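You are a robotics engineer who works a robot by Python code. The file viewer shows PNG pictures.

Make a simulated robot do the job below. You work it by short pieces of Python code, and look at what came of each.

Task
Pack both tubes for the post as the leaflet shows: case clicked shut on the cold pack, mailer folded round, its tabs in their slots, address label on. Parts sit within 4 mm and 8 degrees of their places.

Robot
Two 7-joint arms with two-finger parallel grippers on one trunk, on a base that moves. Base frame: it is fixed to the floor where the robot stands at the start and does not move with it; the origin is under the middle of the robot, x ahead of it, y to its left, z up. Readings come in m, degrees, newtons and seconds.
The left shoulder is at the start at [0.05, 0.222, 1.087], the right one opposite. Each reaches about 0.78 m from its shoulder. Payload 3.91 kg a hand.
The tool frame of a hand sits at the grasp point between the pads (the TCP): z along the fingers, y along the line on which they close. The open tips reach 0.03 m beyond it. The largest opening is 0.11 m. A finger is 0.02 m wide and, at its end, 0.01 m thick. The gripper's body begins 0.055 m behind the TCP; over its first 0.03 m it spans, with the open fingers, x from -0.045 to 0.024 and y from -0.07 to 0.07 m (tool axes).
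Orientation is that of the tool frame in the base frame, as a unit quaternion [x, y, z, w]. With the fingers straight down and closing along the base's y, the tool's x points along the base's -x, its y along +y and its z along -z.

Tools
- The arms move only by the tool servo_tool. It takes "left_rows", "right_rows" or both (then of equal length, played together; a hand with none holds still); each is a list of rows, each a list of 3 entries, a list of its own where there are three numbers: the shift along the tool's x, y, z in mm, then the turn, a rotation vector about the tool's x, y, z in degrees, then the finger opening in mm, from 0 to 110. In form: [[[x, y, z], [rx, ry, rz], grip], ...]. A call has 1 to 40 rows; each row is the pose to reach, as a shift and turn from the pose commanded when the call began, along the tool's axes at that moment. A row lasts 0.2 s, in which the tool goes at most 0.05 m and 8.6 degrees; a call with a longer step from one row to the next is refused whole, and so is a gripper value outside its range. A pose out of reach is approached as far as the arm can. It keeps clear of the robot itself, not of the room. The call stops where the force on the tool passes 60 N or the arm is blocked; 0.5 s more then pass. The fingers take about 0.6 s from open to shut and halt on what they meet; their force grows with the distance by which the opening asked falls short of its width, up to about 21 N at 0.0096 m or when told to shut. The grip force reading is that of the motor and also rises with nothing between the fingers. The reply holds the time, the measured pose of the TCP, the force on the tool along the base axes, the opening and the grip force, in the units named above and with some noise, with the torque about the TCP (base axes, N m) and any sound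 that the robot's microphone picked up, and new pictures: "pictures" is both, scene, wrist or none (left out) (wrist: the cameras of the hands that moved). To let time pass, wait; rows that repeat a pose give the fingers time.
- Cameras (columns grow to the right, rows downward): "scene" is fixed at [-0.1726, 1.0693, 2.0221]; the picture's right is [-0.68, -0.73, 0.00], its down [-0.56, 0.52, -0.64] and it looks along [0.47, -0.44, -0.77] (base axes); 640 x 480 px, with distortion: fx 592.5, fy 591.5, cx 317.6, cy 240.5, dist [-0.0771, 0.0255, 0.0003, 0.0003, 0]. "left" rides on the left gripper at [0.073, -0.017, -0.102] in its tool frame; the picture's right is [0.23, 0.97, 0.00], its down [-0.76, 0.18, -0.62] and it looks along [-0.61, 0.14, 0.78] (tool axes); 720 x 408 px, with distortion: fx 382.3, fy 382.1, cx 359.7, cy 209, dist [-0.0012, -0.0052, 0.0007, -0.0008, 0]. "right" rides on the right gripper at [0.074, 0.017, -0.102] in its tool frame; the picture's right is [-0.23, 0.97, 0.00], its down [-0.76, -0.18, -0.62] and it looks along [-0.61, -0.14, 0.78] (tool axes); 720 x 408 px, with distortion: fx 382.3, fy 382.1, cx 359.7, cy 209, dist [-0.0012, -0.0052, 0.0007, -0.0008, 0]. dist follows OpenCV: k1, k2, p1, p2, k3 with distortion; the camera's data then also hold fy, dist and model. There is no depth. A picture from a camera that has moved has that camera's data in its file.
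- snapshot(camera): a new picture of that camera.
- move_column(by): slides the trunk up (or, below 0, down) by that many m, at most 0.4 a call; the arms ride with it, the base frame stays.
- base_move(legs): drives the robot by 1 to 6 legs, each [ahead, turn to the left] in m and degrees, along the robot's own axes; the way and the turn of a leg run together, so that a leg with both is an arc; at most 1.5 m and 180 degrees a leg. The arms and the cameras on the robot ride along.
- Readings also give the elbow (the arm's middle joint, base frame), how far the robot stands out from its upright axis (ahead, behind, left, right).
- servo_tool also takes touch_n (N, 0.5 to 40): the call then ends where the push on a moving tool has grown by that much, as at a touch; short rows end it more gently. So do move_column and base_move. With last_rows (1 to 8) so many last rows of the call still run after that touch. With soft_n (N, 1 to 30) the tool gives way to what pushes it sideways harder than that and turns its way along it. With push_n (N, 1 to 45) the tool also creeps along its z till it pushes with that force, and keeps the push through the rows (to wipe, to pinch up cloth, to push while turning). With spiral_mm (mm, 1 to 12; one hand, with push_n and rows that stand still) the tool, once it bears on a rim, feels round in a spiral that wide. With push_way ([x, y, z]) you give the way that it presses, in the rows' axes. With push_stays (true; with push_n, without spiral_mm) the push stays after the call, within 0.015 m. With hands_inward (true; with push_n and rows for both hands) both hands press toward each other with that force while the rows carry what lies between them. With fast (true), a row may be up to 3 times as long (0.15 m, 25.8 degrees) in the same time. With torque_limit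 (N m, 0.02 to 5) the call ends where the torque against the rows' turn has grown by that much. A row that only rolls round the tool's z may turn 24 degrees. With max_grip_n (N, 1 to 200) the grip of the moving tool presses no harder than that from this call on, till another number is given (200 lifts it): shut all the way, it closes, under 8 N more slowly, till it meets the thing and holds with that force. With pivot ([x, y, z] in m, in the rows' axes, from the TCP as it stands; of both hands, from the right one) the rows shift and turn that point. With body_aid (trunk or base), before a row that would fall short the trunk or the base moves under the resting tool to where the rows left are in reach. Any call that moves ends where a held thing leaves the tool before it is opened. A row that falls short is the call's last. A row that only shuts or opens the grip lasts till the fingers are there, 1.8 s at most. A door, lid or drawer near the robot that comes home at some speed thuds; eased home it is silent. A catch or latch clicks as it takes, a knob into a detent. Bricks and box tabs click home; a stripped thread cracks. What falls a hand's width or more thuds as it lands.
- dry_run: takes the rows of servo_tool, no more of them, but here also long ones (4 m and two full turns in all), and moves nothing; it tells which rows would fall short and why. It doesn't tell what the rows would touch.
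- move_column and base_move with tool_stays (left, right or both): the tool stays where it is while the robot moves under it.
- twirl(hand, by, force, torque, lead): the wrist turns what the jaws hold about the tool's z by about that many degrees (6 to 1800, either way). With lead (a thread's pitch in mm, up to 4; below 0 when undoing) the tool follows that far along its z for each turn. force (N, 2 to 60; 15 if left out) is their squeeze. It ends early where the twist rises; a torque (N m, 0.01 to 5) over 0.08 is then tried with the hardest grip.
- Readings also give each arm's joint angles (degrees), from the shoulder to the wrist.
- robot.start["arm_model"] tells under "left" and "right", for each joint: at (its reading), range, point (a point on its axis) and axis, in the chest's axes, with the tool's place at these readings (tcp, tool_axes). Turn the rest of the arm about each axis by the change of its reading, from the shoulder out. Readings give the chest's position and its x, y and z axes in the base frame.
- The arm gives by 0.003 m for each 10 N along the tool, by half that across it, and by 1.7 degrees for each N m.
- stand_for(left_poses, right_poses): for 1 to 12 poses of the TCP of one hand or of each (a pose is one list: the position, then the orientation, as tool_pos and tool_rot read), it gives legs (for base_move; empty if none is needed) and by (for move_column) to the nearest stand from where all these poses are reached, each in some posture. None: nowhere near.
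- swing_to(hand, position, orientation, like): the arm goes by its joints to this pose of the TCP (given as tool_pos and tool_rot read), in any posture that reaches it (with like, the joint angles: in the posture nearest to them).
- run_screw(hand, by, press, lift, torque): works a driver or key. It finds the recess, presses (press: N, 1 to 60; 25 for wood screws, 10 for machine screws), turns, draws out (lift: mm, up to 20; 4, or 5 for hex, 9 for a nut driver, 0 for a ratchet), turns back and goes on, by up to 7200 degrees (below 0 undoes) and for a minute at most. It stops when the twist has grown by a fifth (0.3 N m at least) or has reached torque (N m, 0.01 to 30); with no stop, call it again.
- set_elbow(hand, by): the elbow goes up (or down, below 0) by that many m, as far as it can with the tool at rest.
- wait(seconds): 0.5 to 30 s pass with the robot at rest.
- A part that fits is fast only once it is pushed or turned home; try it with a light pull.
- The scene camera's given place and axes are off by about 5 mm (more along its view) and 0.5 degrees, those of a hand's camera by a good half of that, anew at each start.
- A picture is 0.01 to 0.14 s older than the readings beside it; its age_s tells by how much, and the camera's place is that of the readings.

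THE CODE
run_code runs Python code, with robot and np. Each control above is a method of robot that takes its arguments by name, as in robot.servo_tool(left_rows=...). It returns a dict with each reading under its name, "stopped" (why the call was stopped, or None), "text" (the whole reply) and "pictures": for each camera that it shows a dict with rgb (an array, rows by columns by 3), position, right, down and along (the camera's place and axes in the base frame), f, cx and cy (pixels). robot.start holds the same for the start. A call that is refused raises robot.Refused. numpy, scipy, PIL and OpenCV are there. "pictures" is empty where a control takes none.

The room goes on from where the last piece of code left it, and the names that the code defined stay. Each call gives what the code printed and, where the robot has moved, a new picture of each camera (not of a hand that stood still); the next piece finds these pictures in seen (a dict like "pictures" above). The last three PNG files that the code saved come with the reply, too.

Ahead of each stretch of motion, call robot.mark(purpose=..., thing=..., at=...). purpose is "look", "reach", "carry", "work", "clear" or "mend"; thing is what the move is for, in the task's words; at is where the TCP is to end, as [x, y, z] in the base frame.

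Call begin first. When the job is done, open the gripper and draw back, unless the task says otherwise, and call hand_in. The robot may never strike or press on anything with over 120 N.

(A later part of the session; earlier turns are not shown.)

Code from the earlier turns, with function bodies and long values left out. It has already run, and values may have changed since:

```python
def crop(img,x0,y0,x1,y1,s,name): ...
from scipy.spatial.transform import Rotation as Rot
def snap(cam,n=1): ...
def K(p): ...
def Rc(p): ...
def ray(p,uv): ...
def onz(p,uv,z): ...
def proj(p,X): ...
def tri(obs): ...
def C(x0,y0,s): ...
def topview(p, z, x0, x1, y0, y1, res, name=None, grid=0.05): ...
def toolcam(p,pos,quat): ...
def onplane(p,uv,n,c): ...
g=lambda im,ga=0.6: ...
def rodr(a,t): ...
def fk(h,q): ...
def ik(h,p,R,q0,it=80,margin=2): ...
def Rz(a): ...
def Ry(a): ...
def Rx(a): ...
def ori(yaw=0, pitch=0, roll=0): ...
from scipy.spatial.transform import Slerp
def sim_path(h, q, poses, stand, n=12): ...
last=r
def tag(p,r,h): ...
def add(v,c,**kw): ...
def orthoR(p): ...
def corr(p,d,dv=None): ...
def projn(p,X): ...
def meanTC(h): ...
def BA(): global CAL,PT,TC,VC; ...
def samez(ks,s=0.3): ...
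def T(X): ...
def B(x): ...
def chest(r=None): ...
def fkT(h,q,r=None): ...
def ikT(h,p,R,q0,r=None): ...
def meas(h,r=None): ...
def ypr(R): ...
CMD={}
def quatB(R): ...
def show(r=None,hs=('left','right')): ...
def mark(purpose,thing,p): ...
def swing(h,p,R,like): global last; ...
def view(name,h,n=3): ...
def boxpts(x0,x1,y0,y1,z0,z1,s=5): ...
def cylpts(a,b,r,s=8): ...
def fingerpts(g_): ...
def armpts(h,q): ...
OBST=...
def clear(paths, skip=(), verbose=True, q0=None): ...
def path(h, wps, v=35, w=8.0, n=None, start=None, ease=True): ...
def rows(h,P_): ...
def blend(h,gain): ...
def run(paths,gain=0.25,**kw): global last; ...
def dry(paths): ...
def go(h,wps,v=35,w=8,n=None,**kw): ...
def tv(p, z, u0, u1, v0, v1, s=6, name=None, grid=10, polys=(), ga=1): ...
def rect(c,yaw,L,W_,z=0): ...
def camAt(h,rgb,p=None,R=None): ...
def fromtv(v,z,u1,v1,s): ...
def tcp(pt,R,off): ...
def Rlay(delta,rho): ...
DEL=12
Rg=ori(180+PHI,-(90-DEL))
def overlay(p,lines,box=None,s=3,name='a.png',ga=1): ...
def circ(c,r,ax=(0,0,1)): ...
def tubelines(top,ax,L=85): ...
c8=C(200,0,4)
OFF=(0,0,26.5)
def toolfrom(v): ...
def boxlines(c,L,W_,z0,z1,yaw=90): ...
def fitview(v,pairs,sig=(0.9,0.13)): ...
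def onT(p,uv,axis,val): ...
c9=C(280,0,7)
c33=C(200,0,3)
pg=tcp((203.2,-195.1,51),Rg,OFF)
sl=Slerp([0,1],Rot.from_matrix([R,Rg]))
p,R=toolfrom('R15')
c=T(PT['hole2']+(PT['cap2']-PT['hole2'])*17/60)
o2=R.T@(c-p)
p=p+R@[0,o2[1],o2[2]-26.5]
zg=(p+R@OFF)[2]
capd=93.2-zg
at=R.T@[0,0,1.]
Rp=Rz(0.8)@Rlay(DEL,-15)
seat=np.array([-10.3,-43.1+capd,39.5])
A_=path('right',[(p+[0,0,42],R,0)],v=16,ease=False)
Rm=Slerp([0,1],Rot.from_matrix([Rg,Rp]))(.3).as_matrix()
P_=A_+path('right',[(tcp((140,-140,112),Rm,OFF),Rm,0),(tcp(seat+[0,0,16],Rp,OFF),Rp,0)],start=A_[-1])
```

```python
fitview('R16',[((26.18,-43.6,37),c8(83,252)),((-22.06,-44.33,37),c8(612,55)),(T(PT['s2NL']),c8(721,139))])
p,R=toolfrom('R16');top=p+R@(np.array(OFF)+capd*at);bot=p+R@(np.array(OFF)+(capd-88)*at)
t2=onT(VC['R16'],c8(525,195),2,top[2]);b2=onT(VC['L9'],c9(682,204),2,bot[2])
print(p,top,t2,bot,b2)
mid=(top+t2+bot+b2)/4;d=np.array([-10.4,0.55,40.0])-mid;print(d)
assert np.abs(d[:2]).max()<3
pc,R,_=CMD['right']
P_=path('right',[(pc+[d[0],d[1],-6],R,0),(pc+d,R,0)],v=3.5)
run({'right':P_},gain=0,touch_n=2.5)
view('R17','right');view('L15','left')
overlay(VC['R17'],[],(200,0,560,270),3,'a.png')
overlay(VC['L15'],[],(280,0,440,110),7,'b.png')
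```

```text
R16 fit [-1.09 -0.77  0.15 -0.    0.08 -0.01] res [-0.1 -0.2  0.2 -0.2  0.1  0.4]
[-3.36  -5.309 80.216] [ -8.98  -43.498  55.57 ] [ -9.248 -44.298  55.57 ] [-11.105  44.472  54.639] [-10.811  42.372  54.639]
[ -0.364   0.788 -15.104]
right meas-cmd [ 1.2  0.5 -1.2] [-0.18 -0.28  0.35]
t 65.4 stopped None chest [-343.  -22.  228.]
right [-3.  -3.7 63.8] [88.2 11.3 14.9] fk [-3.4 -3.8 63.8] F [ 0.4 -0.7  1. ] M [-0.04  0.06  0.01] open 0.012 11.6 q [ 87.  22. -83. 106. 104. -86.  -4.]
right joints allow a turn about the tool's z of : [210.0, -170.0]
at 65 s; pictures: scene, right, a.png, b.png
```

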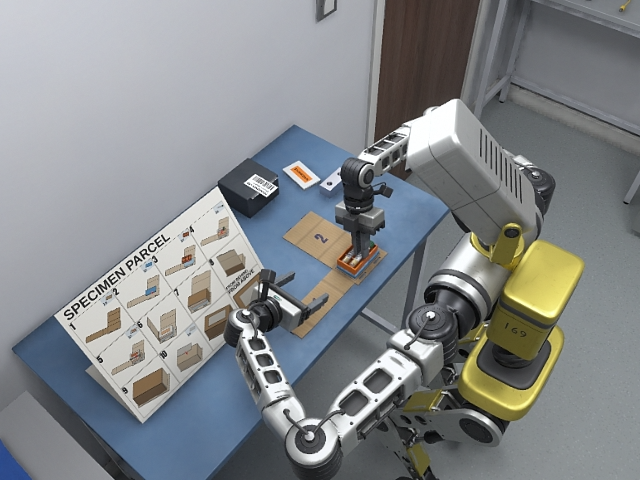

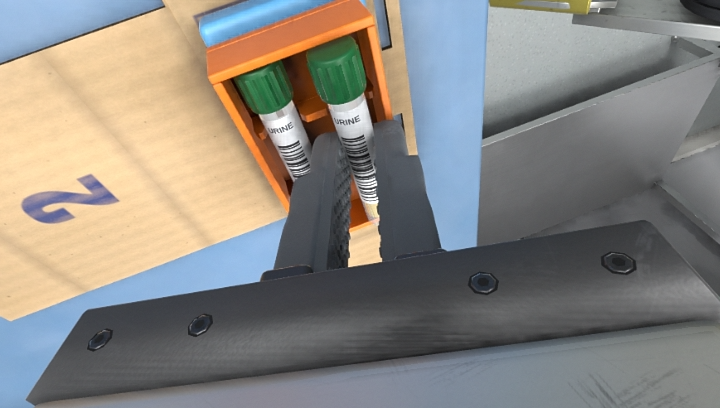

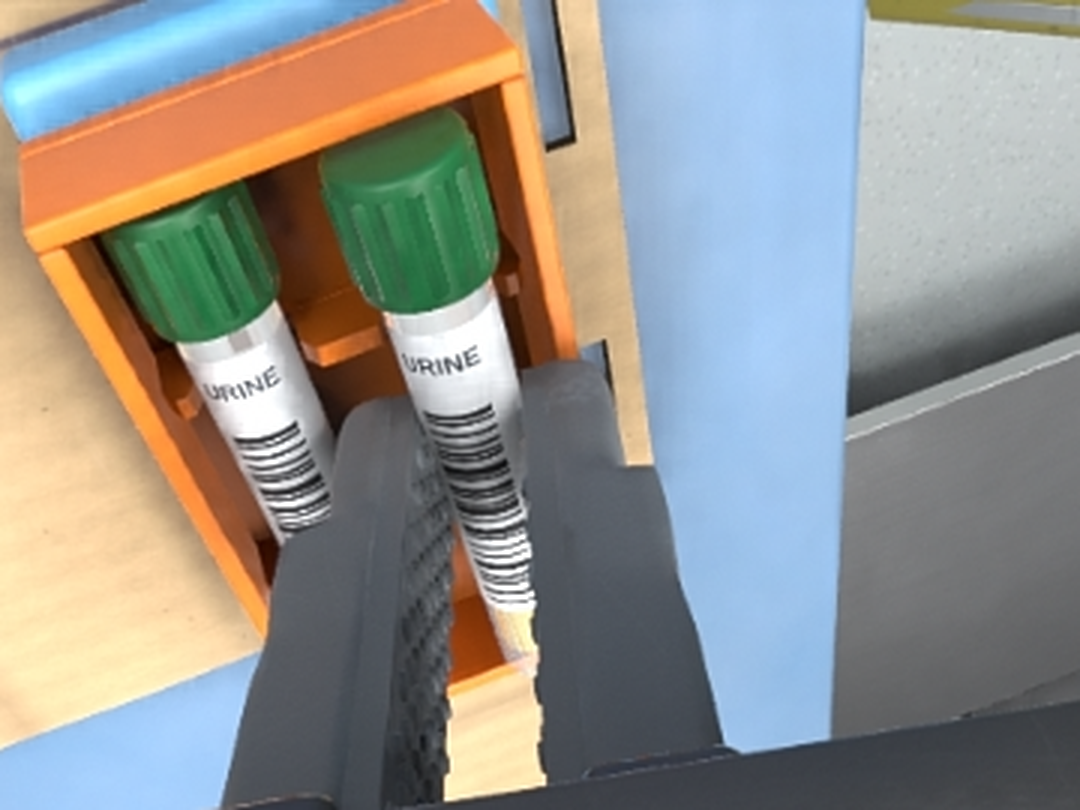

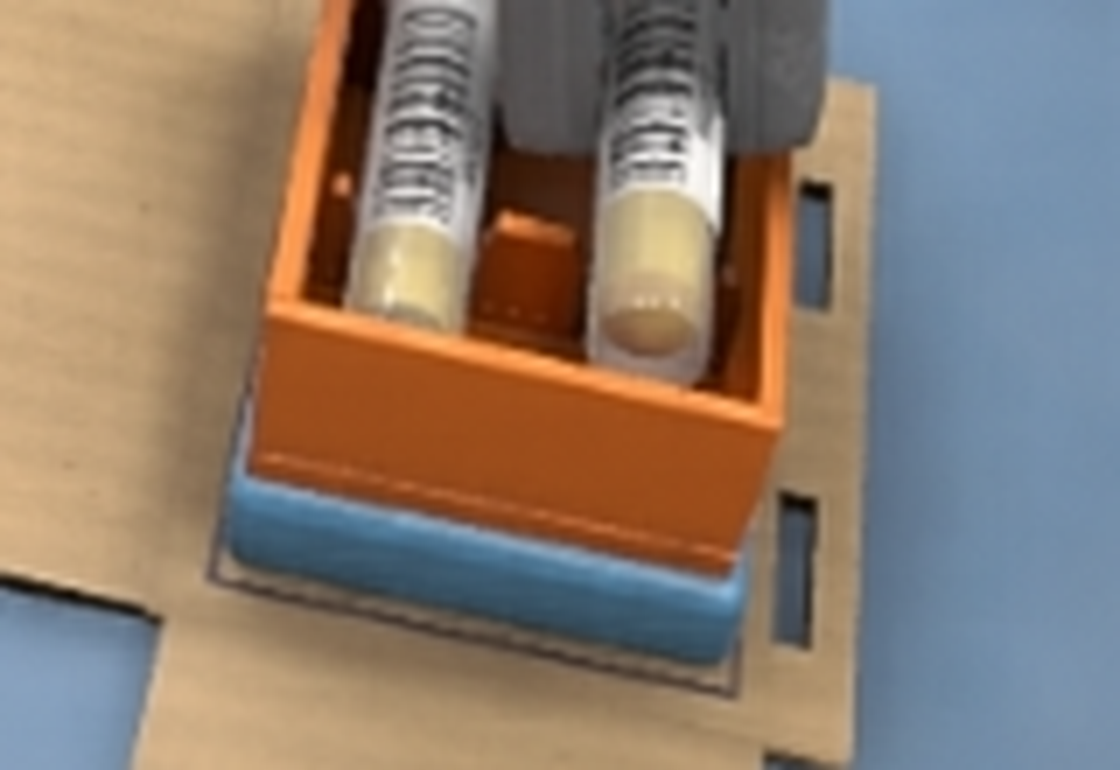

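```python
p,R,_=CMD['right']
mark('clear','second tube',p+[3,0,22])
run({'right':[(p+[-.2,0,.6],R,16.5),(p+[-.2,0,1.2],R,16.5),(p+[-.2,0,1.4],R,16.5),(p+[-.2,0,1.4],R,16.5)]},gain=0)
view('R18','right');view('L16','left')
overlay(VC['R18'],[],(200,0,560,270),3,'a.png')
overlay(VC['L16'],[],(280,0,440,110),7,'b.png')
```

```text
right meas-cmd [ 1.5  1.4 -0.3] [-0.18 -0.31 -0.23]
t 66.8 stopped None chest [-343.  -22.  228.]
right [-2.8 -2.8 66.1] [87.6 11.3 14.9] fk [-2.9 -4.3 64.8] F [0.3 0.2 1.2] M [ 0.01 -0.02 -0.01] open 0.0161 0.3 q [ 87.  23. -83. 106. 104. -86.  -3.]
right joints allow a turn about the tool's z of : [210.0, -170.0]
at 67 s; pictures: scene, right, a.png, b.png
```

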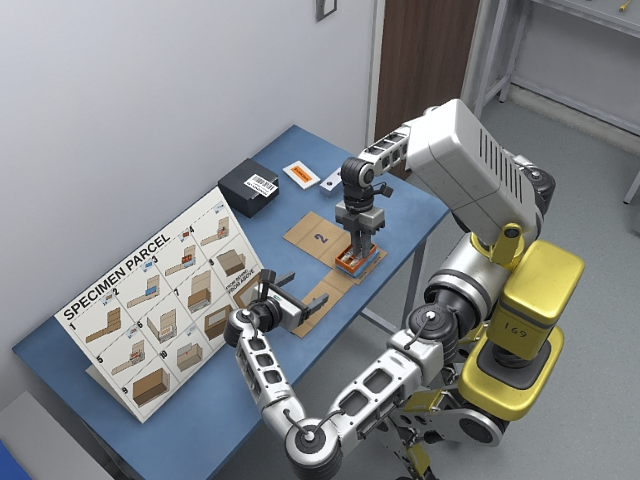

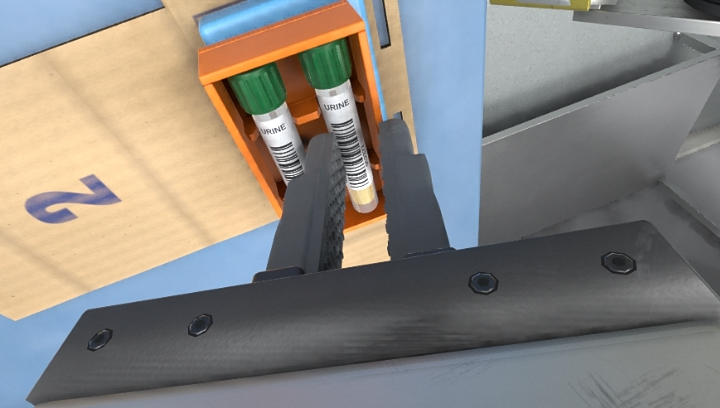

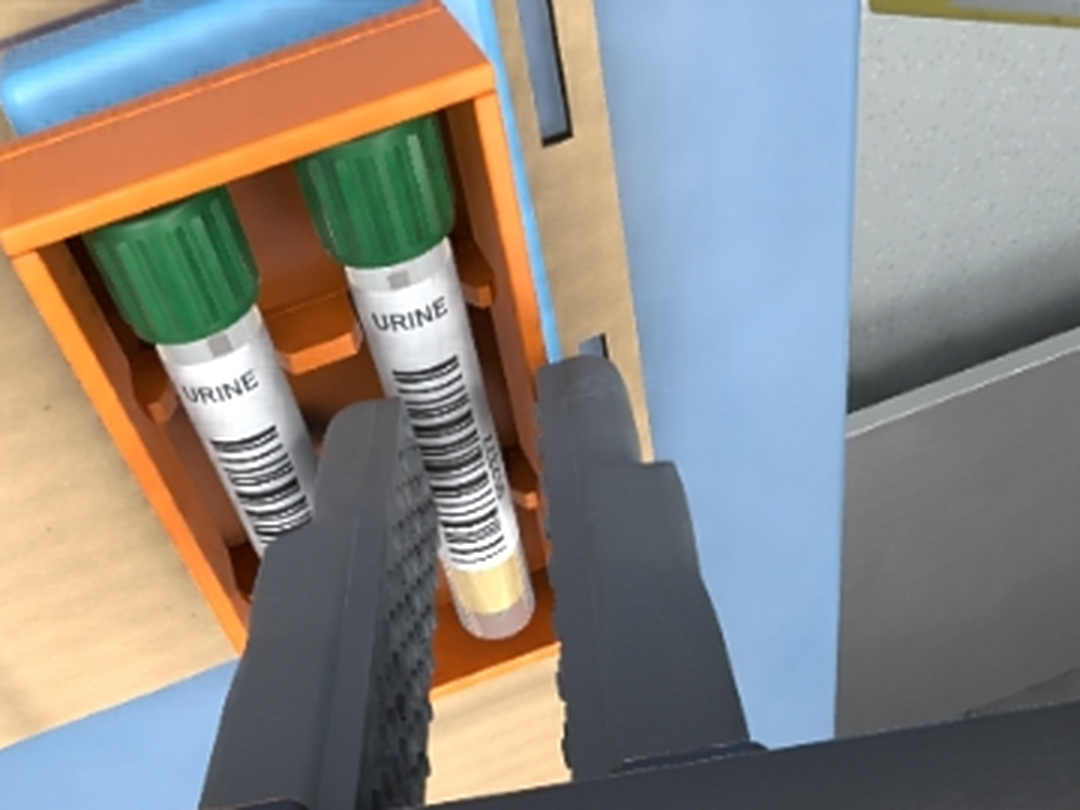

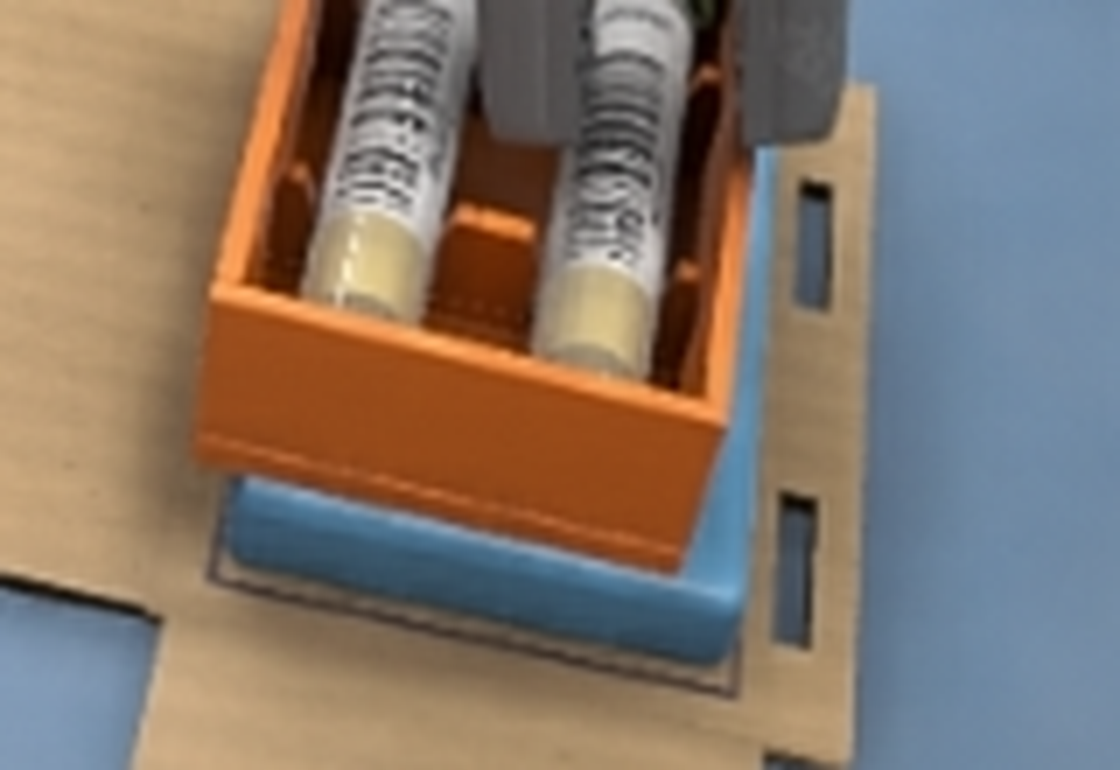

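```python
fitview('R18',[(T(PT['s2NL']),c33(571,137))])
print('case',onT(VC['R18'],c33(37,249),2,37),onT(VC['R18'],c33(473,98),2,37),onT(VC['L9'],c9(212,295),2,37),onT(VC['L9'],c9(728,427),2,37))
p,R=toolfrom('R18');print(p)
CMD['right']=[np.array([-3.0,-3.9,65.3]),meas('right')[1],16.5]
p,R,_=CMD['right']
mark('mend','case',(-0.6,0,54))
Rv=ori(90)
P_=path('right',[(p+[1,-1,14],R,16.5)],v=8,ease=False)
P_+=path('right',[((2.5,0,80),Rlay(6,-7),60),((2.5,0,74),Rv,78)],start=P_[-1],v=10,w=5,ease=False)
P_+=path('right',[((2.5,0,62),Rv,78),((-0.6,0,54),Rv,78)],start=P_[-1],v=8)
run({'right':P_},gain=0.4,max_grip_n=200)
view('R19','right');view('L17','left')
overlay(VC['R19'],boxlines((-.7,-.2),96,54,37,37),(200,0,560,270),3,'a.png')
```

```text
R18 fit [-1.18 -0.22  0.31 -0.    0.07  0.04] res [ 0.2 -0. ]
case [ 29.031 -44.044  37.   ] [-19.557 -43.178  37.   ] [32.775 48.949 37.   ] [-20.629  50.437  37.   ]
[-3.16  -4.488 66.223]
right meas-cmd [-1.5  0.3 -0.1] [0.01 0.16 0.26]
t 69.4 stopped None chest [-343.  -22.  228.]
right [-2.1  0.3 53.9] [90.3  0.   0.2] fk [-1.1 -0.2 53.7] F [ 0.3 -0.6 -0.8] M [0.01 0.01 0.02] open 0.0778 0.0 q [ 93.  15. -90. 109.  93. -90.   6.]
right joints allow a turn about the tool's z of : [200.0, -170.0]
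at 69 s; pictures: scene, right, a.png
```

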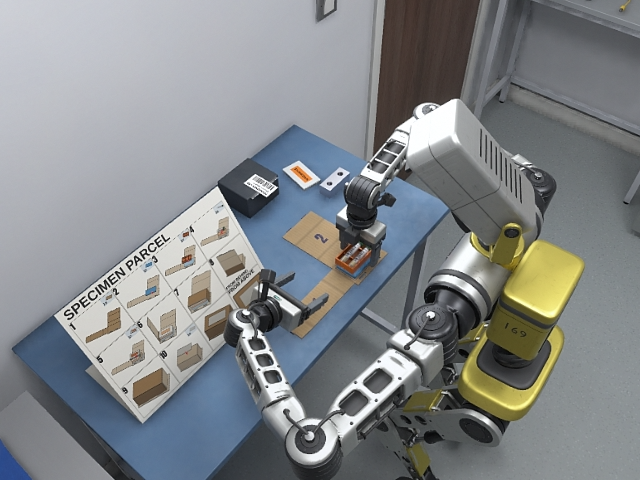

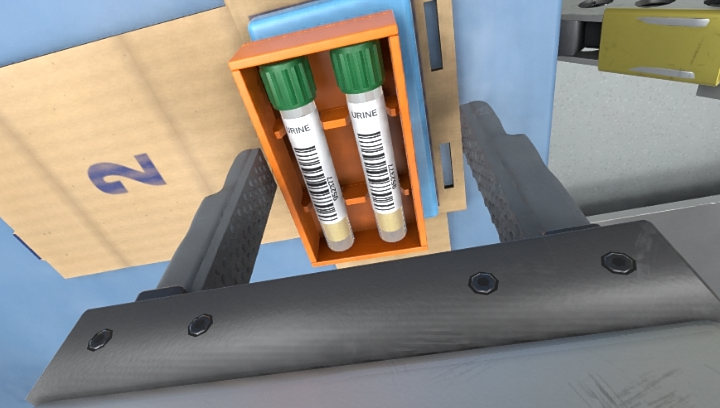

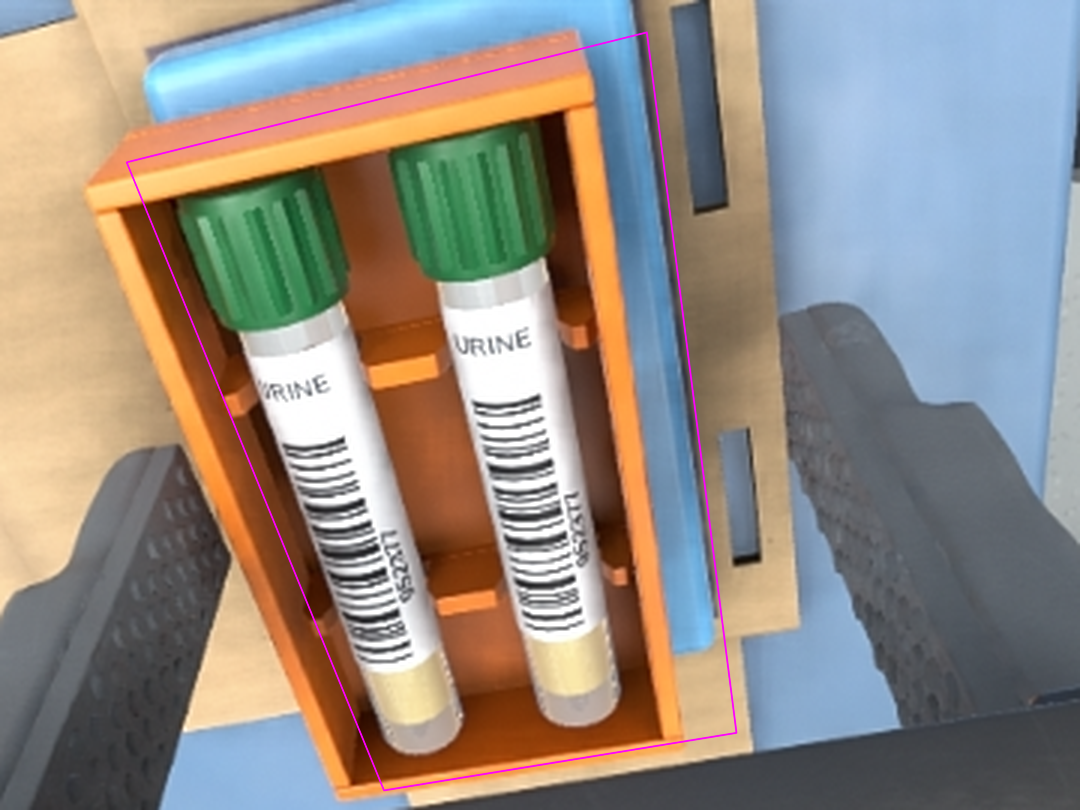

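```python
fitview('R19',[(T(PT['baseNL']),c33(799,627)),(T(PT['s3NL']),c33(761,561)),(T(PT['s2NL']),c33(728,208))])
cc=[onT(VC['R19'],c33(*uv),2,37) for uv in((118,208),(565,109),(660,735),(356,785))];print(cc,np.mean(cc,0))
p,R=toolfrom('R19');print(p,ypr(R))
CMD['right']=[p,R,78]
p1=np.array([-0.6,p[1],p[2]]);dv=-0.2-np.mean(cc,0)[1]
p2=p1+[0,dv,0]
run({'right':[(p1,Rv,70),(p1,Rv,64),(p1,Rv,59),(p1,Rv,55),(p1,Rv,50),(p1,Rv,50),(p2,Rv,50)]},gain=0)
view('R20','right');view('L18','left')
overlay(VC['R20'],boxlines((-.7,-.2),96,54,37,37),(200,0,560,270),3,'a.png')
overlay(VC['L18'],[],(280,0,440,110),7,'b.png')
```

```text
R19 fit [-0.58 -0.29  0.32  0.01  0.04  0.04] res [ 0.2 -0.   0.   0.2 -0.1 -0.2]
[array([ 28.512, -44.134,  37.   ]), array([-19.434, -43.203,  37.   ]), array([-17.418,  45.829,  37.   ]), array([29.492, 45.814, 37.   ])] [ 5.288  1.076 37.   ]
[-1.385 -0.152 53.276] [90.076 -0.02   0.097]
right meas-cmd [-0.3  0.9  0.3] [0.01 0.16 0.26]
t 71.0 stopped None chest [-343.  -22.  228.]
right [-0.9 -0.5 53.6] [90.3  0.   0.2] fk [-1.  -0.9 53.7] F [-1.6  1.2 -0.1] M [0.   0.01 0.01] open 0.0535 8.1 q [ 93.  16. -90. 109.  93. -90.   6.]
right joints allow a turn about the tool's z of : [200.0, -170.0]
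at 71 s; pictures: scene, right, a.png, b.png
```

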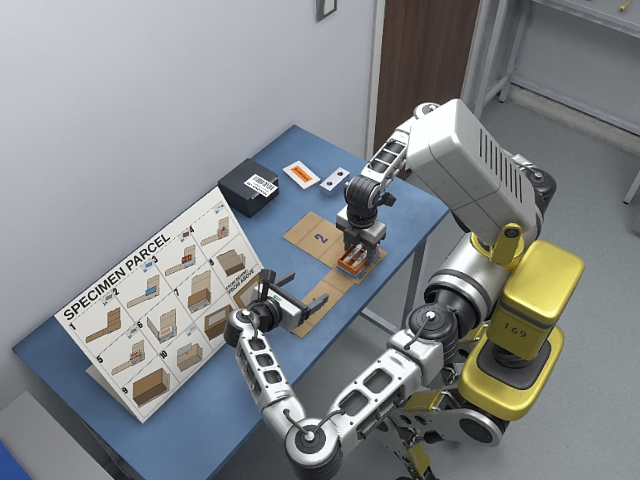

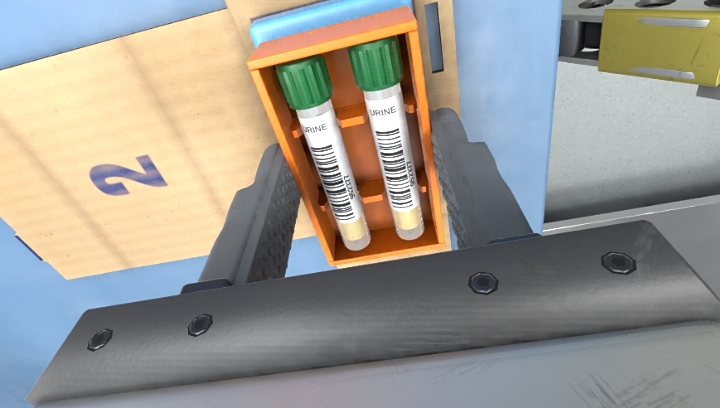

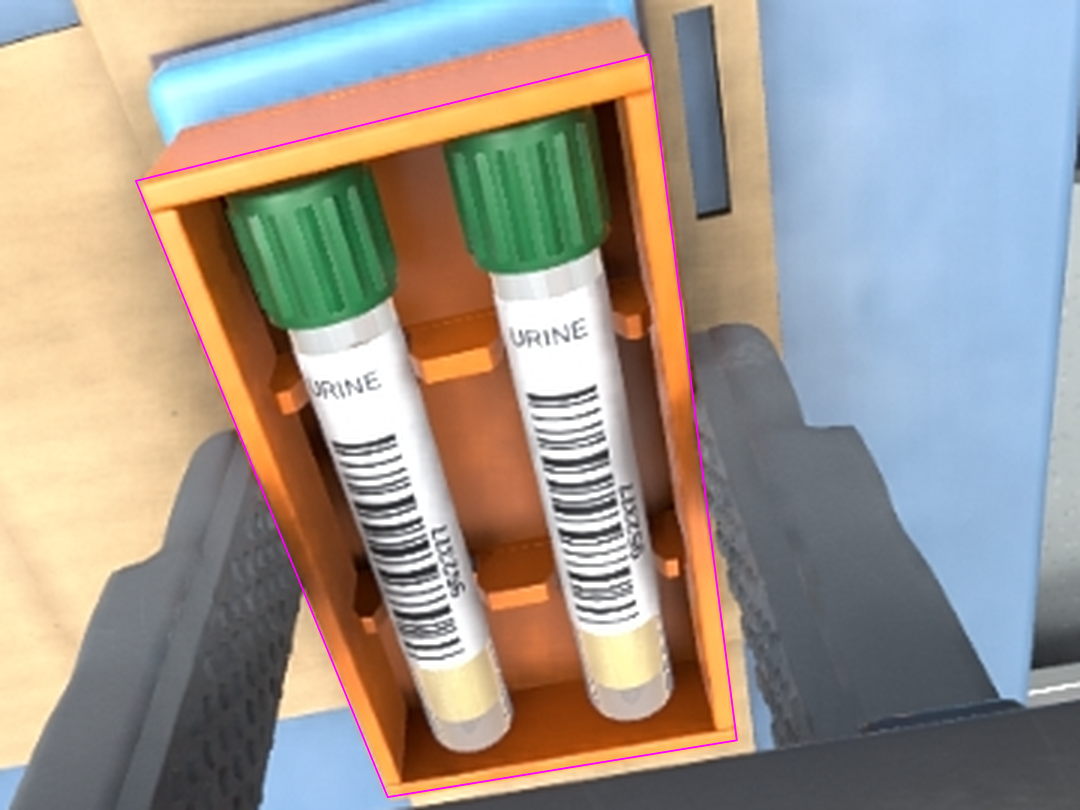

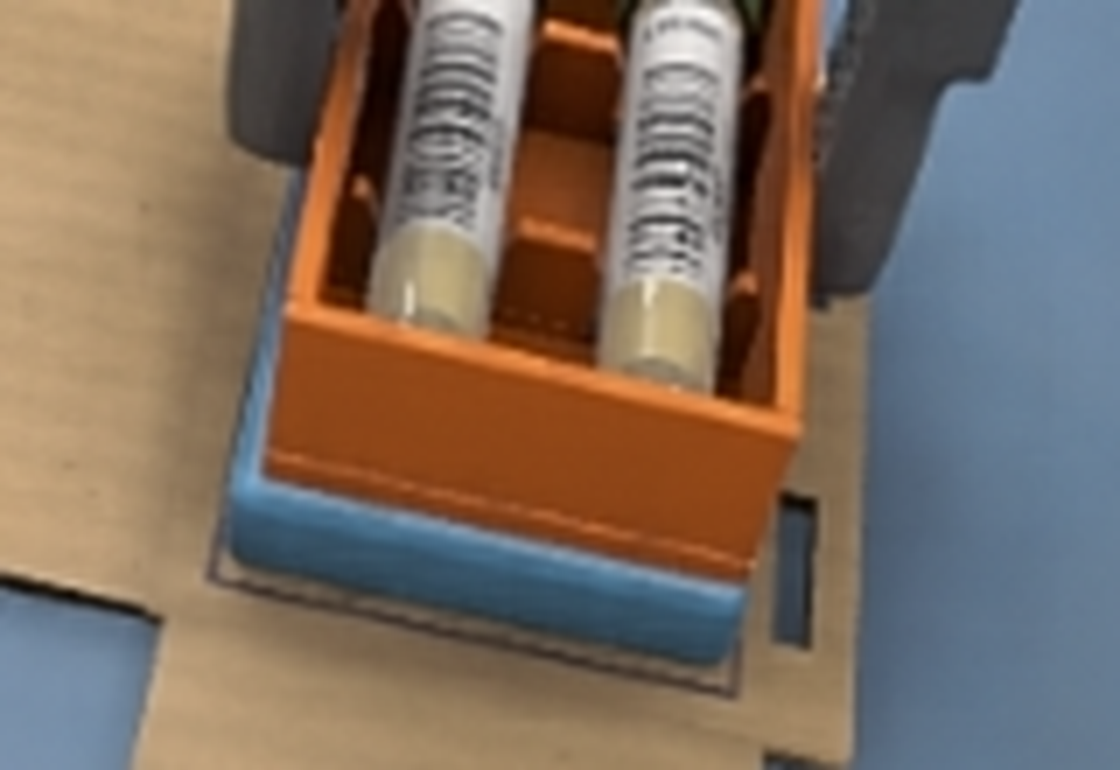

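```python
fitview('R20',[(T(PT['s2NL']),c33(731,213)),(T(PT['s2NR']),c33(712,5)),(T(PT['rectFR']),c33(155,60))])
cc=[onT(VC['R20'],c33(*uv),2,37) for uv in((180,208),(625,96),(713,731),(403,781))];print(cc,np.mean(cc,0))
blend('right',0.5)
p,R,_=CMD['right']
Rl=ori(166.7,-14);LOFF=(0,0,28);lidc=np.array([300.9,-145.2,5.8]);pl=tcp(lidc,Rl,LOFF)
mark('reach','lid of the case',pl)
s0=(p,R,68)
P_=[(p,R,62),s0]+path('right',[(p+[0,0,30],R,74),((150,-85,112),ori(130,-8),80),(pl+[0,0,50],Rl,80),(pl+[0,0,26],Rl,80)],start=s0)
clear({'right':P_});dry({'right':P_})
run({'right':P_},gain=0.4)
view('R21','right')
tv(VC['R21'],10.5,235,370,-210,-80,7,'a.png',polys=[rect(lidc,166.7,102,60)])
```

```text
R20 fit [-0.37  0.85 -0.25  0.05  0.02  0.03] res [ 0.1  0.1 -0.3 -0.1  0.2  0.1]
[array([ 22.523, -43.566,  37.   ]), array([-25.087, -43.982,  37.   ]), array([-24.752,  45.94 ,  37.   ]), array([22.648, 45.746, 37.   ])] [-1.167  1.035 37.   ]
{'r -ikerr': (-0.1, 13), 'r fing/table': (25.9, 1), 'r fing/disp': (27.7, 14), 'r fing/rack': (44.9, 11), 'r body/disp': (41.2, 15)} {'right': [92.0, 16.0, -91.0, 52.0, 81.0, -82.0, -128.0]}
every row is in reach
right meas-cmd [ 2.6 -0.5  1.3] [0.19 0.29 0.22]
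t 75.0 stopped None chest [-343.  -22.  228.]
right [ 296.9 -144.1   60.3] [166.9 -13.7  -0.1] fk [ 297.4 -143.7   61.2] F [-0.2  0.   0.4] M [-0.01 -0.01 -0.01] open 0.0795 0.1 q [  92.   16.  -91.   50.   82.  -82. -130.]
right joints allow a turn about the tool's z of : [300.0, -40.0]
at 75 s; pictures: scene, right, a.png
```

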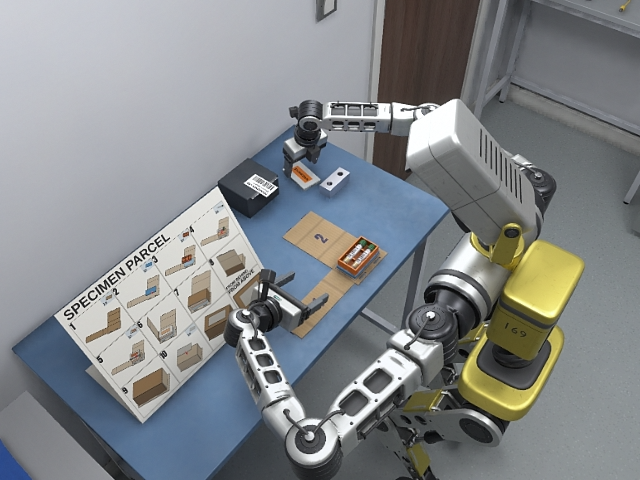

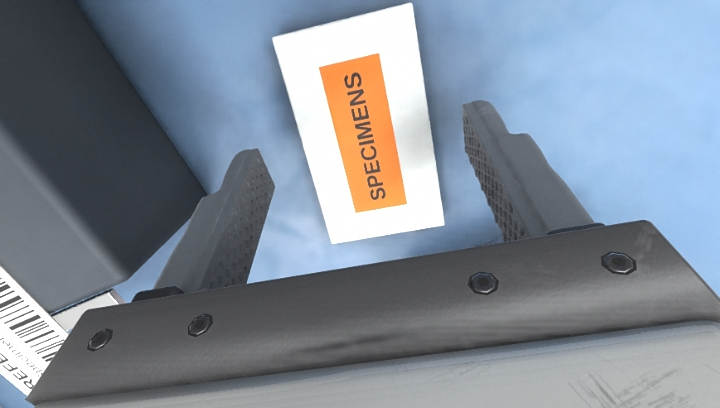

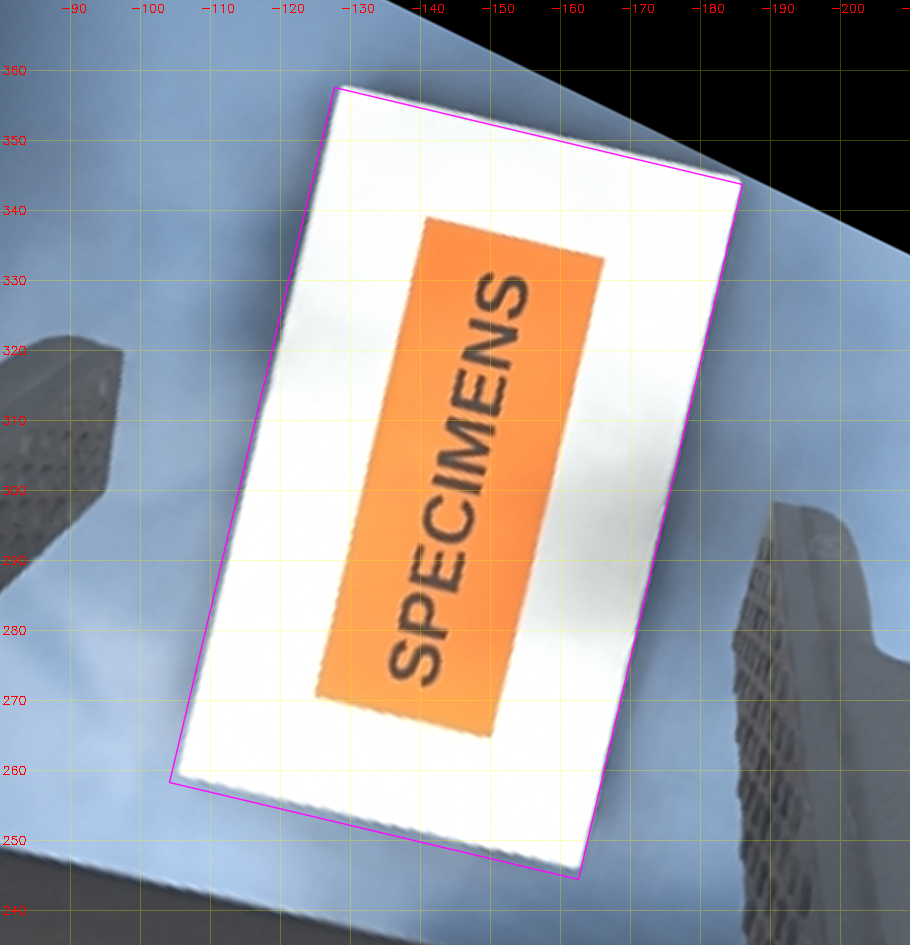

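```python
def sync(h,v=None,wc=1.0):
    # best estimate of the free-standing tool's pose: readings, joints, camera and what was commanded
    ps=[meas(h),fkT(h,last[h+'_joint angles'])[:2]]+([toolfrom(v)] if v else []);w=[1]*len(ps)+[wc];ps.append(CMD[h][:2])
    CMD[h]=[np.average([x[0] for x in ps],0,w),Rot.from_matrix([x[1] for x in ps]).mean(w).as_matrix(),CMD[h][2]];print('sync',h,CMD[h][0].round(1),ypr(CMD[h][1]).round(2))
sync('right','R21')
lidc=np.array([301.5,-145.4,5.8]);pl=tcp(lidc,Rl,LOFF)
go('right',[(pl,Rl,72)],v=10,gain=0)
assert abs(last['right_wrist_force'][2])<4
run({'right':[(pl,Rl,40)]},gain=0)
view('R22','right');sync('right','R22')
GL=(CMD['right'][0].copy(),CMD['right'][1].copy())
tv(camAt('right',VC['R22']['rgb']),10.5,235,370,-210,-80,7,'a.png',polys=[rect(lidc,166.7,101,59)])
```

```text
sync right [ 296.8 -144.    60.6] [166.84 -13.73  -0.09]
right meas-cmd [-1.8  1.3 -0.5] [ 0.04 -0.51  0.22]
t 76.5 stopped None chest [-343.  -22.  228.]
right [ 293.1 -142.5   32.5] [166.9 -14.5  -0.2] fk [ 293.5 -142.1   31.7] F [ 0.8 -0.4 -0.4] M [ 0.    0.01 -0.01] open 0.0726 0.1 q [  90.   17.  -92.   53.   80.  -79. -127.]
right joints allow a turn about the tool's z of : [300.0, -40.0]
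right meas-cmd [-1.7  1.2 -0.6] [ 0.04 -0.51  0.22]
t 77.0 stopped None chest [-343.  -22.  228.]
right [ 293.2 -142.6   32.4] [166.9 -14.5  -0.2] fk [ 294.  -142.4   31.8] F [ 0.8 -0.2  0.3] M [0.01 0.02 0.04] open 0.0581 21.0 q [  90.   17.  -92.   53.   80.  -79. -127.]
left_mean force : [-0.08, 0.12, -0.07]
right_mean force : [0.15, 0.14, -0.34]
right joints allow a turn about the tool's z of : [300.0, -40.0]
sync right [ 294.1 -143.    32.6] [166.83 -14.35  -0.14]
at 77 s; pictures: scene, right, a.png
```

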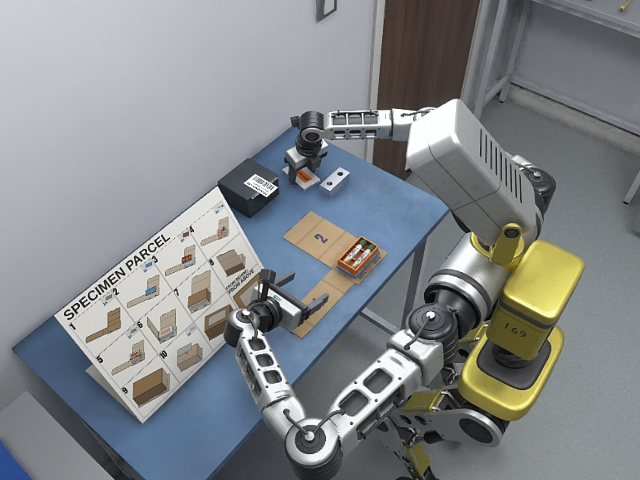

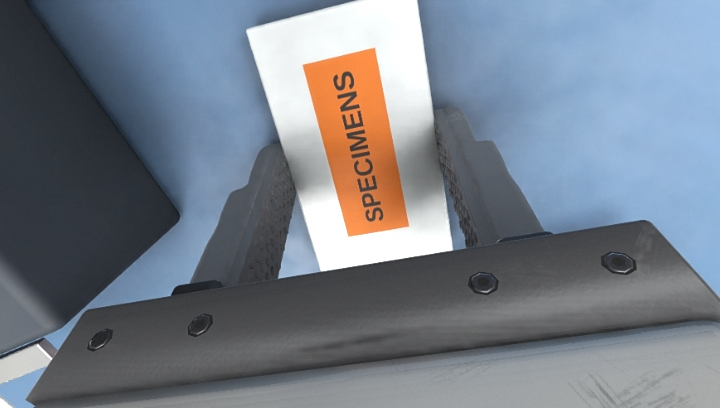

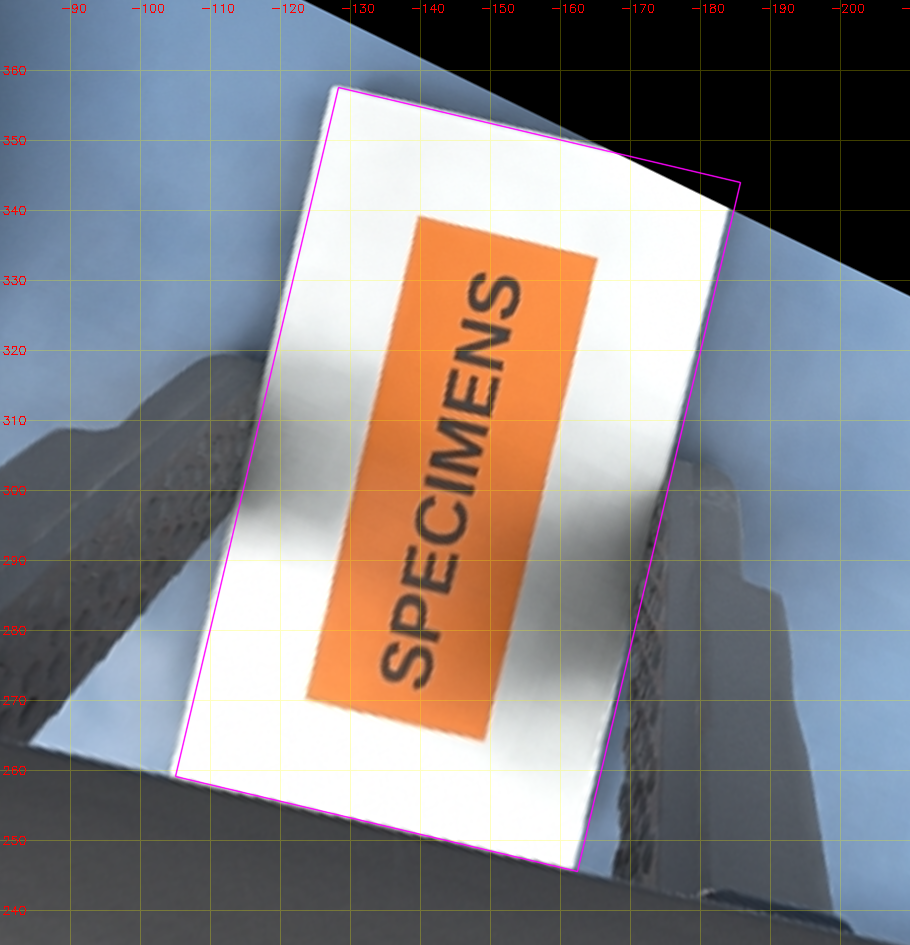

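```python
lt=GL[1].T@(np.array([301.7,-144.4,10.5])-GL[0]);print(lt)
Rl2=Rz(90-166.75)@GL[1];casec=np.array([-1.2,0.7])
pf=tcp((*casec,39),Rl2,lt)
mark('carry','lid of the case',pf)
p,R,_=CMD['right']
P_=path('right',[(p+[-2,0,52],R,40),((150,-85,100),Rz(-38)@R,40),(pf+[5,-3,36],Rl2,40),(pf+[0,0,15],Rl2,40)],v=30)
clear({'right':P_});print([(pp+RR@lt).round().tolist() for pp,RR,_ in P_[:5]])
run({'right':P_},gain=0)
view('R23','right');view('L19','left');sync('right','R23')
overlay(VC['R23'],[],(160,0,520,270),4,'a.png')
overlay(VC['L19'],[],(280,0,440,110),7,'b.png')
```

```text
[ 1.983 -0.284 23.297]
{'r -ikerr': (-0.1, 15), 'r fing/table': (17.4, 0), 'r fing/disp': (43.8, 0), 'r fing/rack': (36.7, 4), 'r body/disp': (32.7, 0)} {'right': [95.0, 5.0, -88.0, 99.0, 97.0, -105.0, 7.0]}
[[302.0, -144.0, 24.0], [301.0, -144.0, 52.0], [284.0, -140.0, 69.0], [258.0, -131.0, 73.0], [232.0, -121.0, 75.0]]
right meas-cmd [-0.8  1.1 -0.3] [ 0.01  0.03 -0.09]
t 80.5 stopped None chest [-344.  -22.  226.]
right [-2.4  9.5 75.8] [ 90.  -14.3  -0.1] fk [-1.6  8.7 74.7] F [-0.   0.6 -0.4] M [ 0.03  0.02 -0.03] open 0.0581 21.3 q [102.   4. -95.  99. 102. -98.   6.]
right joints allow a turn about the tool's z of : [200.0, -180.0]
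sync right [-1.4  8.9 75.7] [ 90.06 -14.38  -0.09]
at 81 s; pictures: scene, right, a.png, b.png
```

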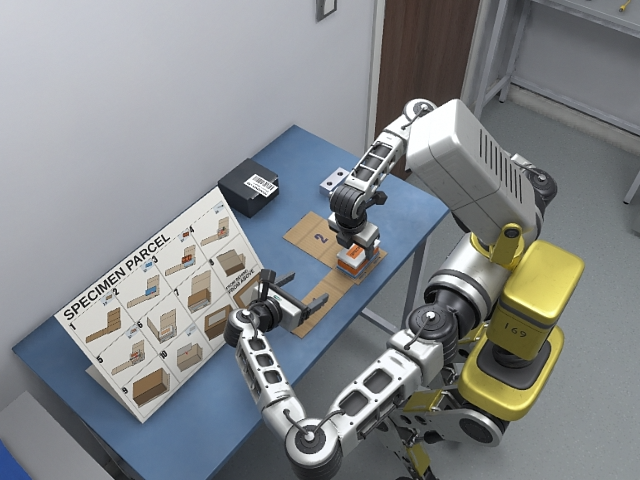

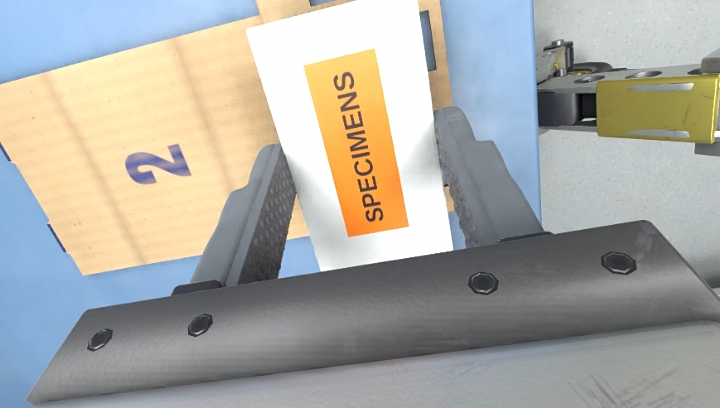

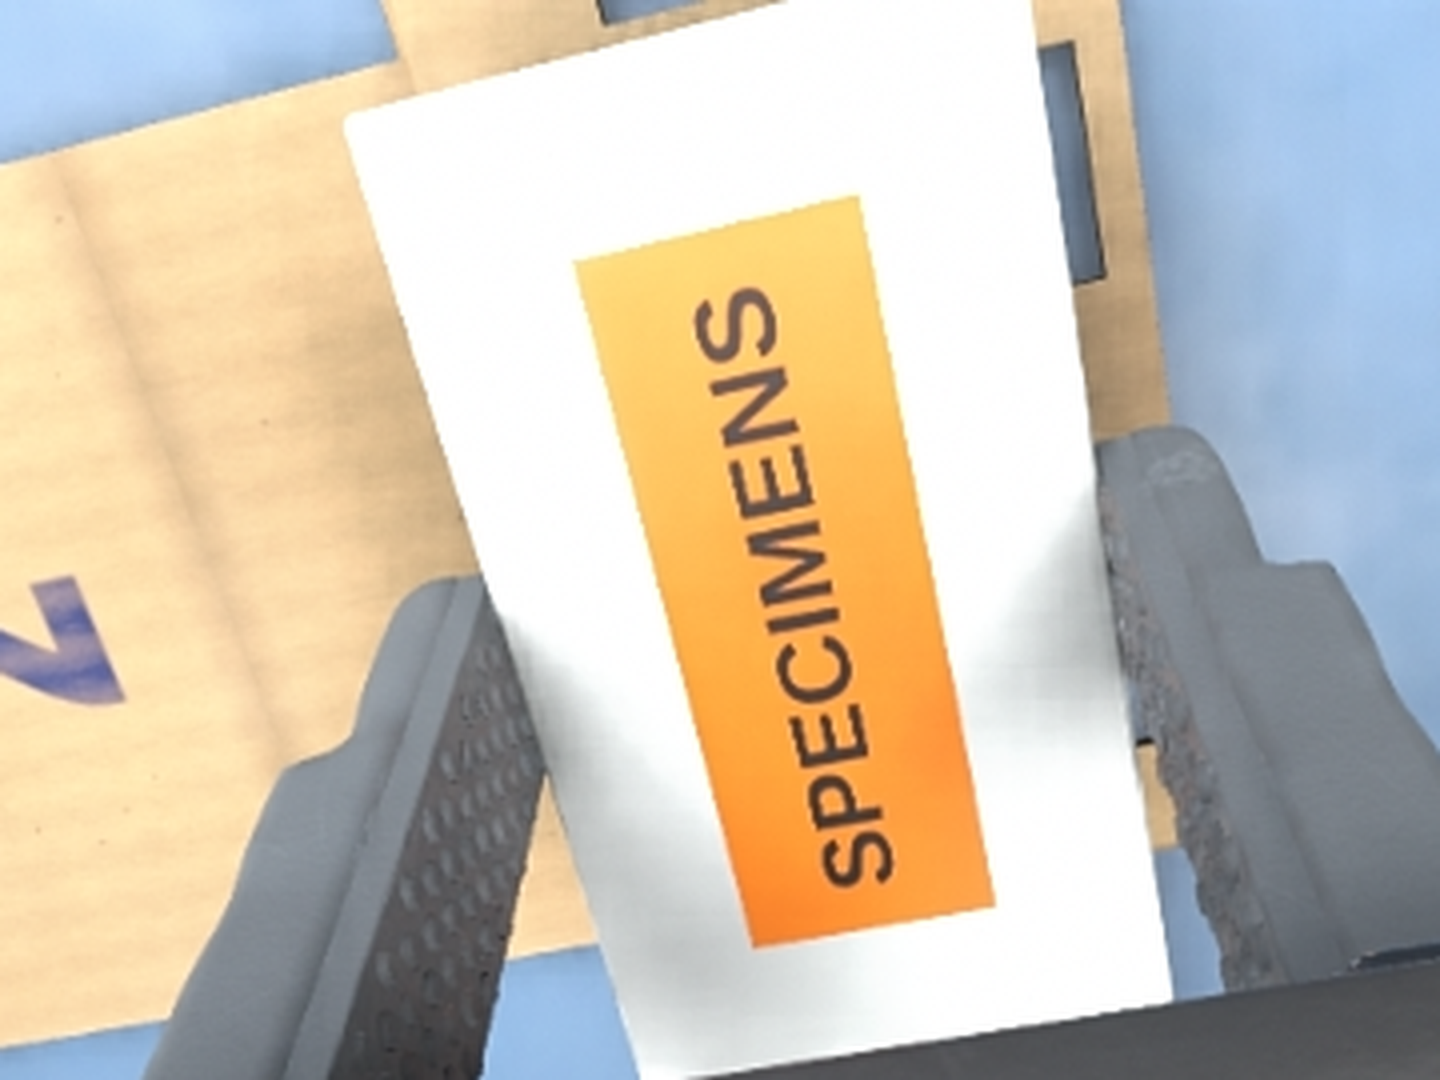

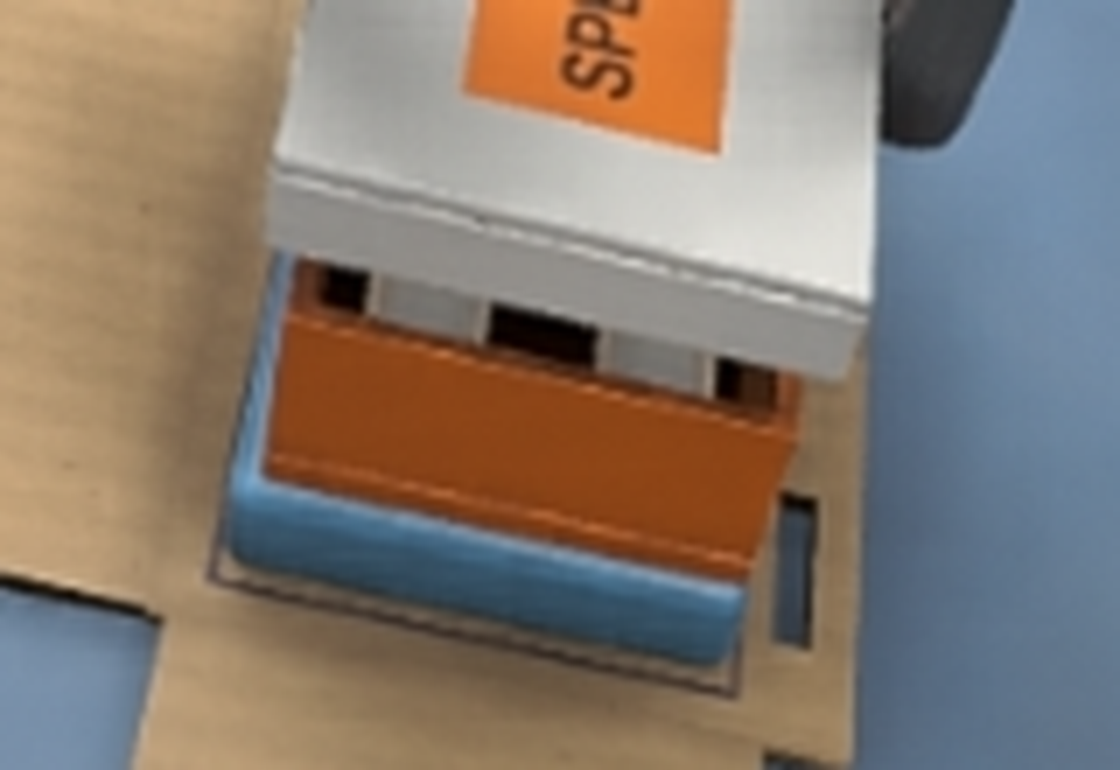

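```python
c4=C(160,0,4)
fitview('R23',[(T(PT['s2NL']),c4(1107,278)),(T(PT['s2NR']),c4(1074,41)),(T(PT['f2R0']),c4(399,60))])
p,R=toolfrom('R23');print(p+R@lt, CMD['right'][0]+CMD['right'][1]@lt)
for a_,b_ in(((753,949),(463,92)),((996,905),(721,155))):
    X,e=tri([(VC['R23'],c4(*a_)),(VC['L9'],c9(*b_))]);print(T(X),e)
for z in(53.8,):
    print(np.mean([onT(VC['R23'],c4(*uv),2,z) for uv in((753,949),(996,905),(574,262),(859,195))],0))
    print('lid bottom corners',onT(VC['L9'],c9(267,247),2,z-10.2),onT(VC['L9'],c9(850,383),2,z-10.2))
    print('lid top corners',onT(VC['L9'],c9(273,156),2,z),onT(VC['L9'],c9(871,301),2,z))
print('case',onT(VC['L9'],c9(286,316),2,37),onT(VC['L9'],c9(798,436),2,37),onT(VC['L9'],c9(264,474),2,15.2),onT(VC['L9'],c9(752,583),2,15.2))
```

```text
R23 fit [-0.51 -0.09  0.25 -0.01  0.04 -0.02] res [ 0.1  0.3  0.1 -0.1 -0.  -0.1]
[-0.276  1.216 54.478] [-1.054  1.2   53.65 ]
[12.243 35.99  56.31 ] [0.3, 0.3]
[-13.732  35.745  56.264] [0.2, 0.2]
[-0.298  1.613 53.8  ]
lid bottom corners [28.026 48.553 43.6  ] [-31.514  47.971  43.6  ]
lid top corners [28.542 48.956 53.8  ] [-30.517  48.757  53.8  ]
case [25.235 49.466 37.   ] [-28.026  49.3    37.   ] [25.301 47.559 15.2  ] [-29.031  47.21   15.2  ]
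at 81 s; pictures: none, as the robot has not moved
```

```python
p,R,_=CMD['right'];pH=p.copy()
P_=path('right',[(p+[-0.7,-0.3,-4],R,40),(p+[-0.7,-0.3,-18],R,40)],v=2.5)
run({'right':P_},gain=0,touch_n=4)
print(last['text'][:300])
view('R24','right');view('L20','left')
overlay(VC['L20'],[],(280,0,440,110),7,'b.png')
```

```text
right meas-cmd [-0.3 -0.4 10.8] [-0.06 -0.07  0.1 ]
t 82.3 stopped stopped in row 6 (right hand): the force on the tool changed by as much as was asked; the commanded pose now lies on the row's line, as far along as the tool got chest [-344.  -22.  226.]
right [-2.3  8.2 68.5] [ 90.2 -14.4  -0.2] fk [-2.4  9.2 67.5] F [-0.4 -0.1  0.7] M [-0.06 -0.04  0.03] open 0.0581 21.4 q [101.   4. -96.  99. 102. -98.   6.]
right joints allow a turn about the tool's z of : [200.0, -180.0]
stopped in row 6 (right hand) : the force on the tool changed by as much as was asked; the commanded pose now lies on the row's line, as far along as the tool got
t: 82.3
left_tool_pos: [0.3935, 0.5986, 0.9725]
left_tool_rot: [0.626, -0.544, 0.422, 0.365]
left_wrist_force: [-0.3, -0.3, -0.7]
left_wrist_torque: [-0.01, -0.02, 0.01]
left_opening: 0.0842
left_finger_force: 0.1
left_joint angles: [77.8, 84.0, -85.4, 112.5, -25.6, 63.5, -86.2]
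left_elbow: [0.092,
at 82 s; pictures: scene, right, b.png
```

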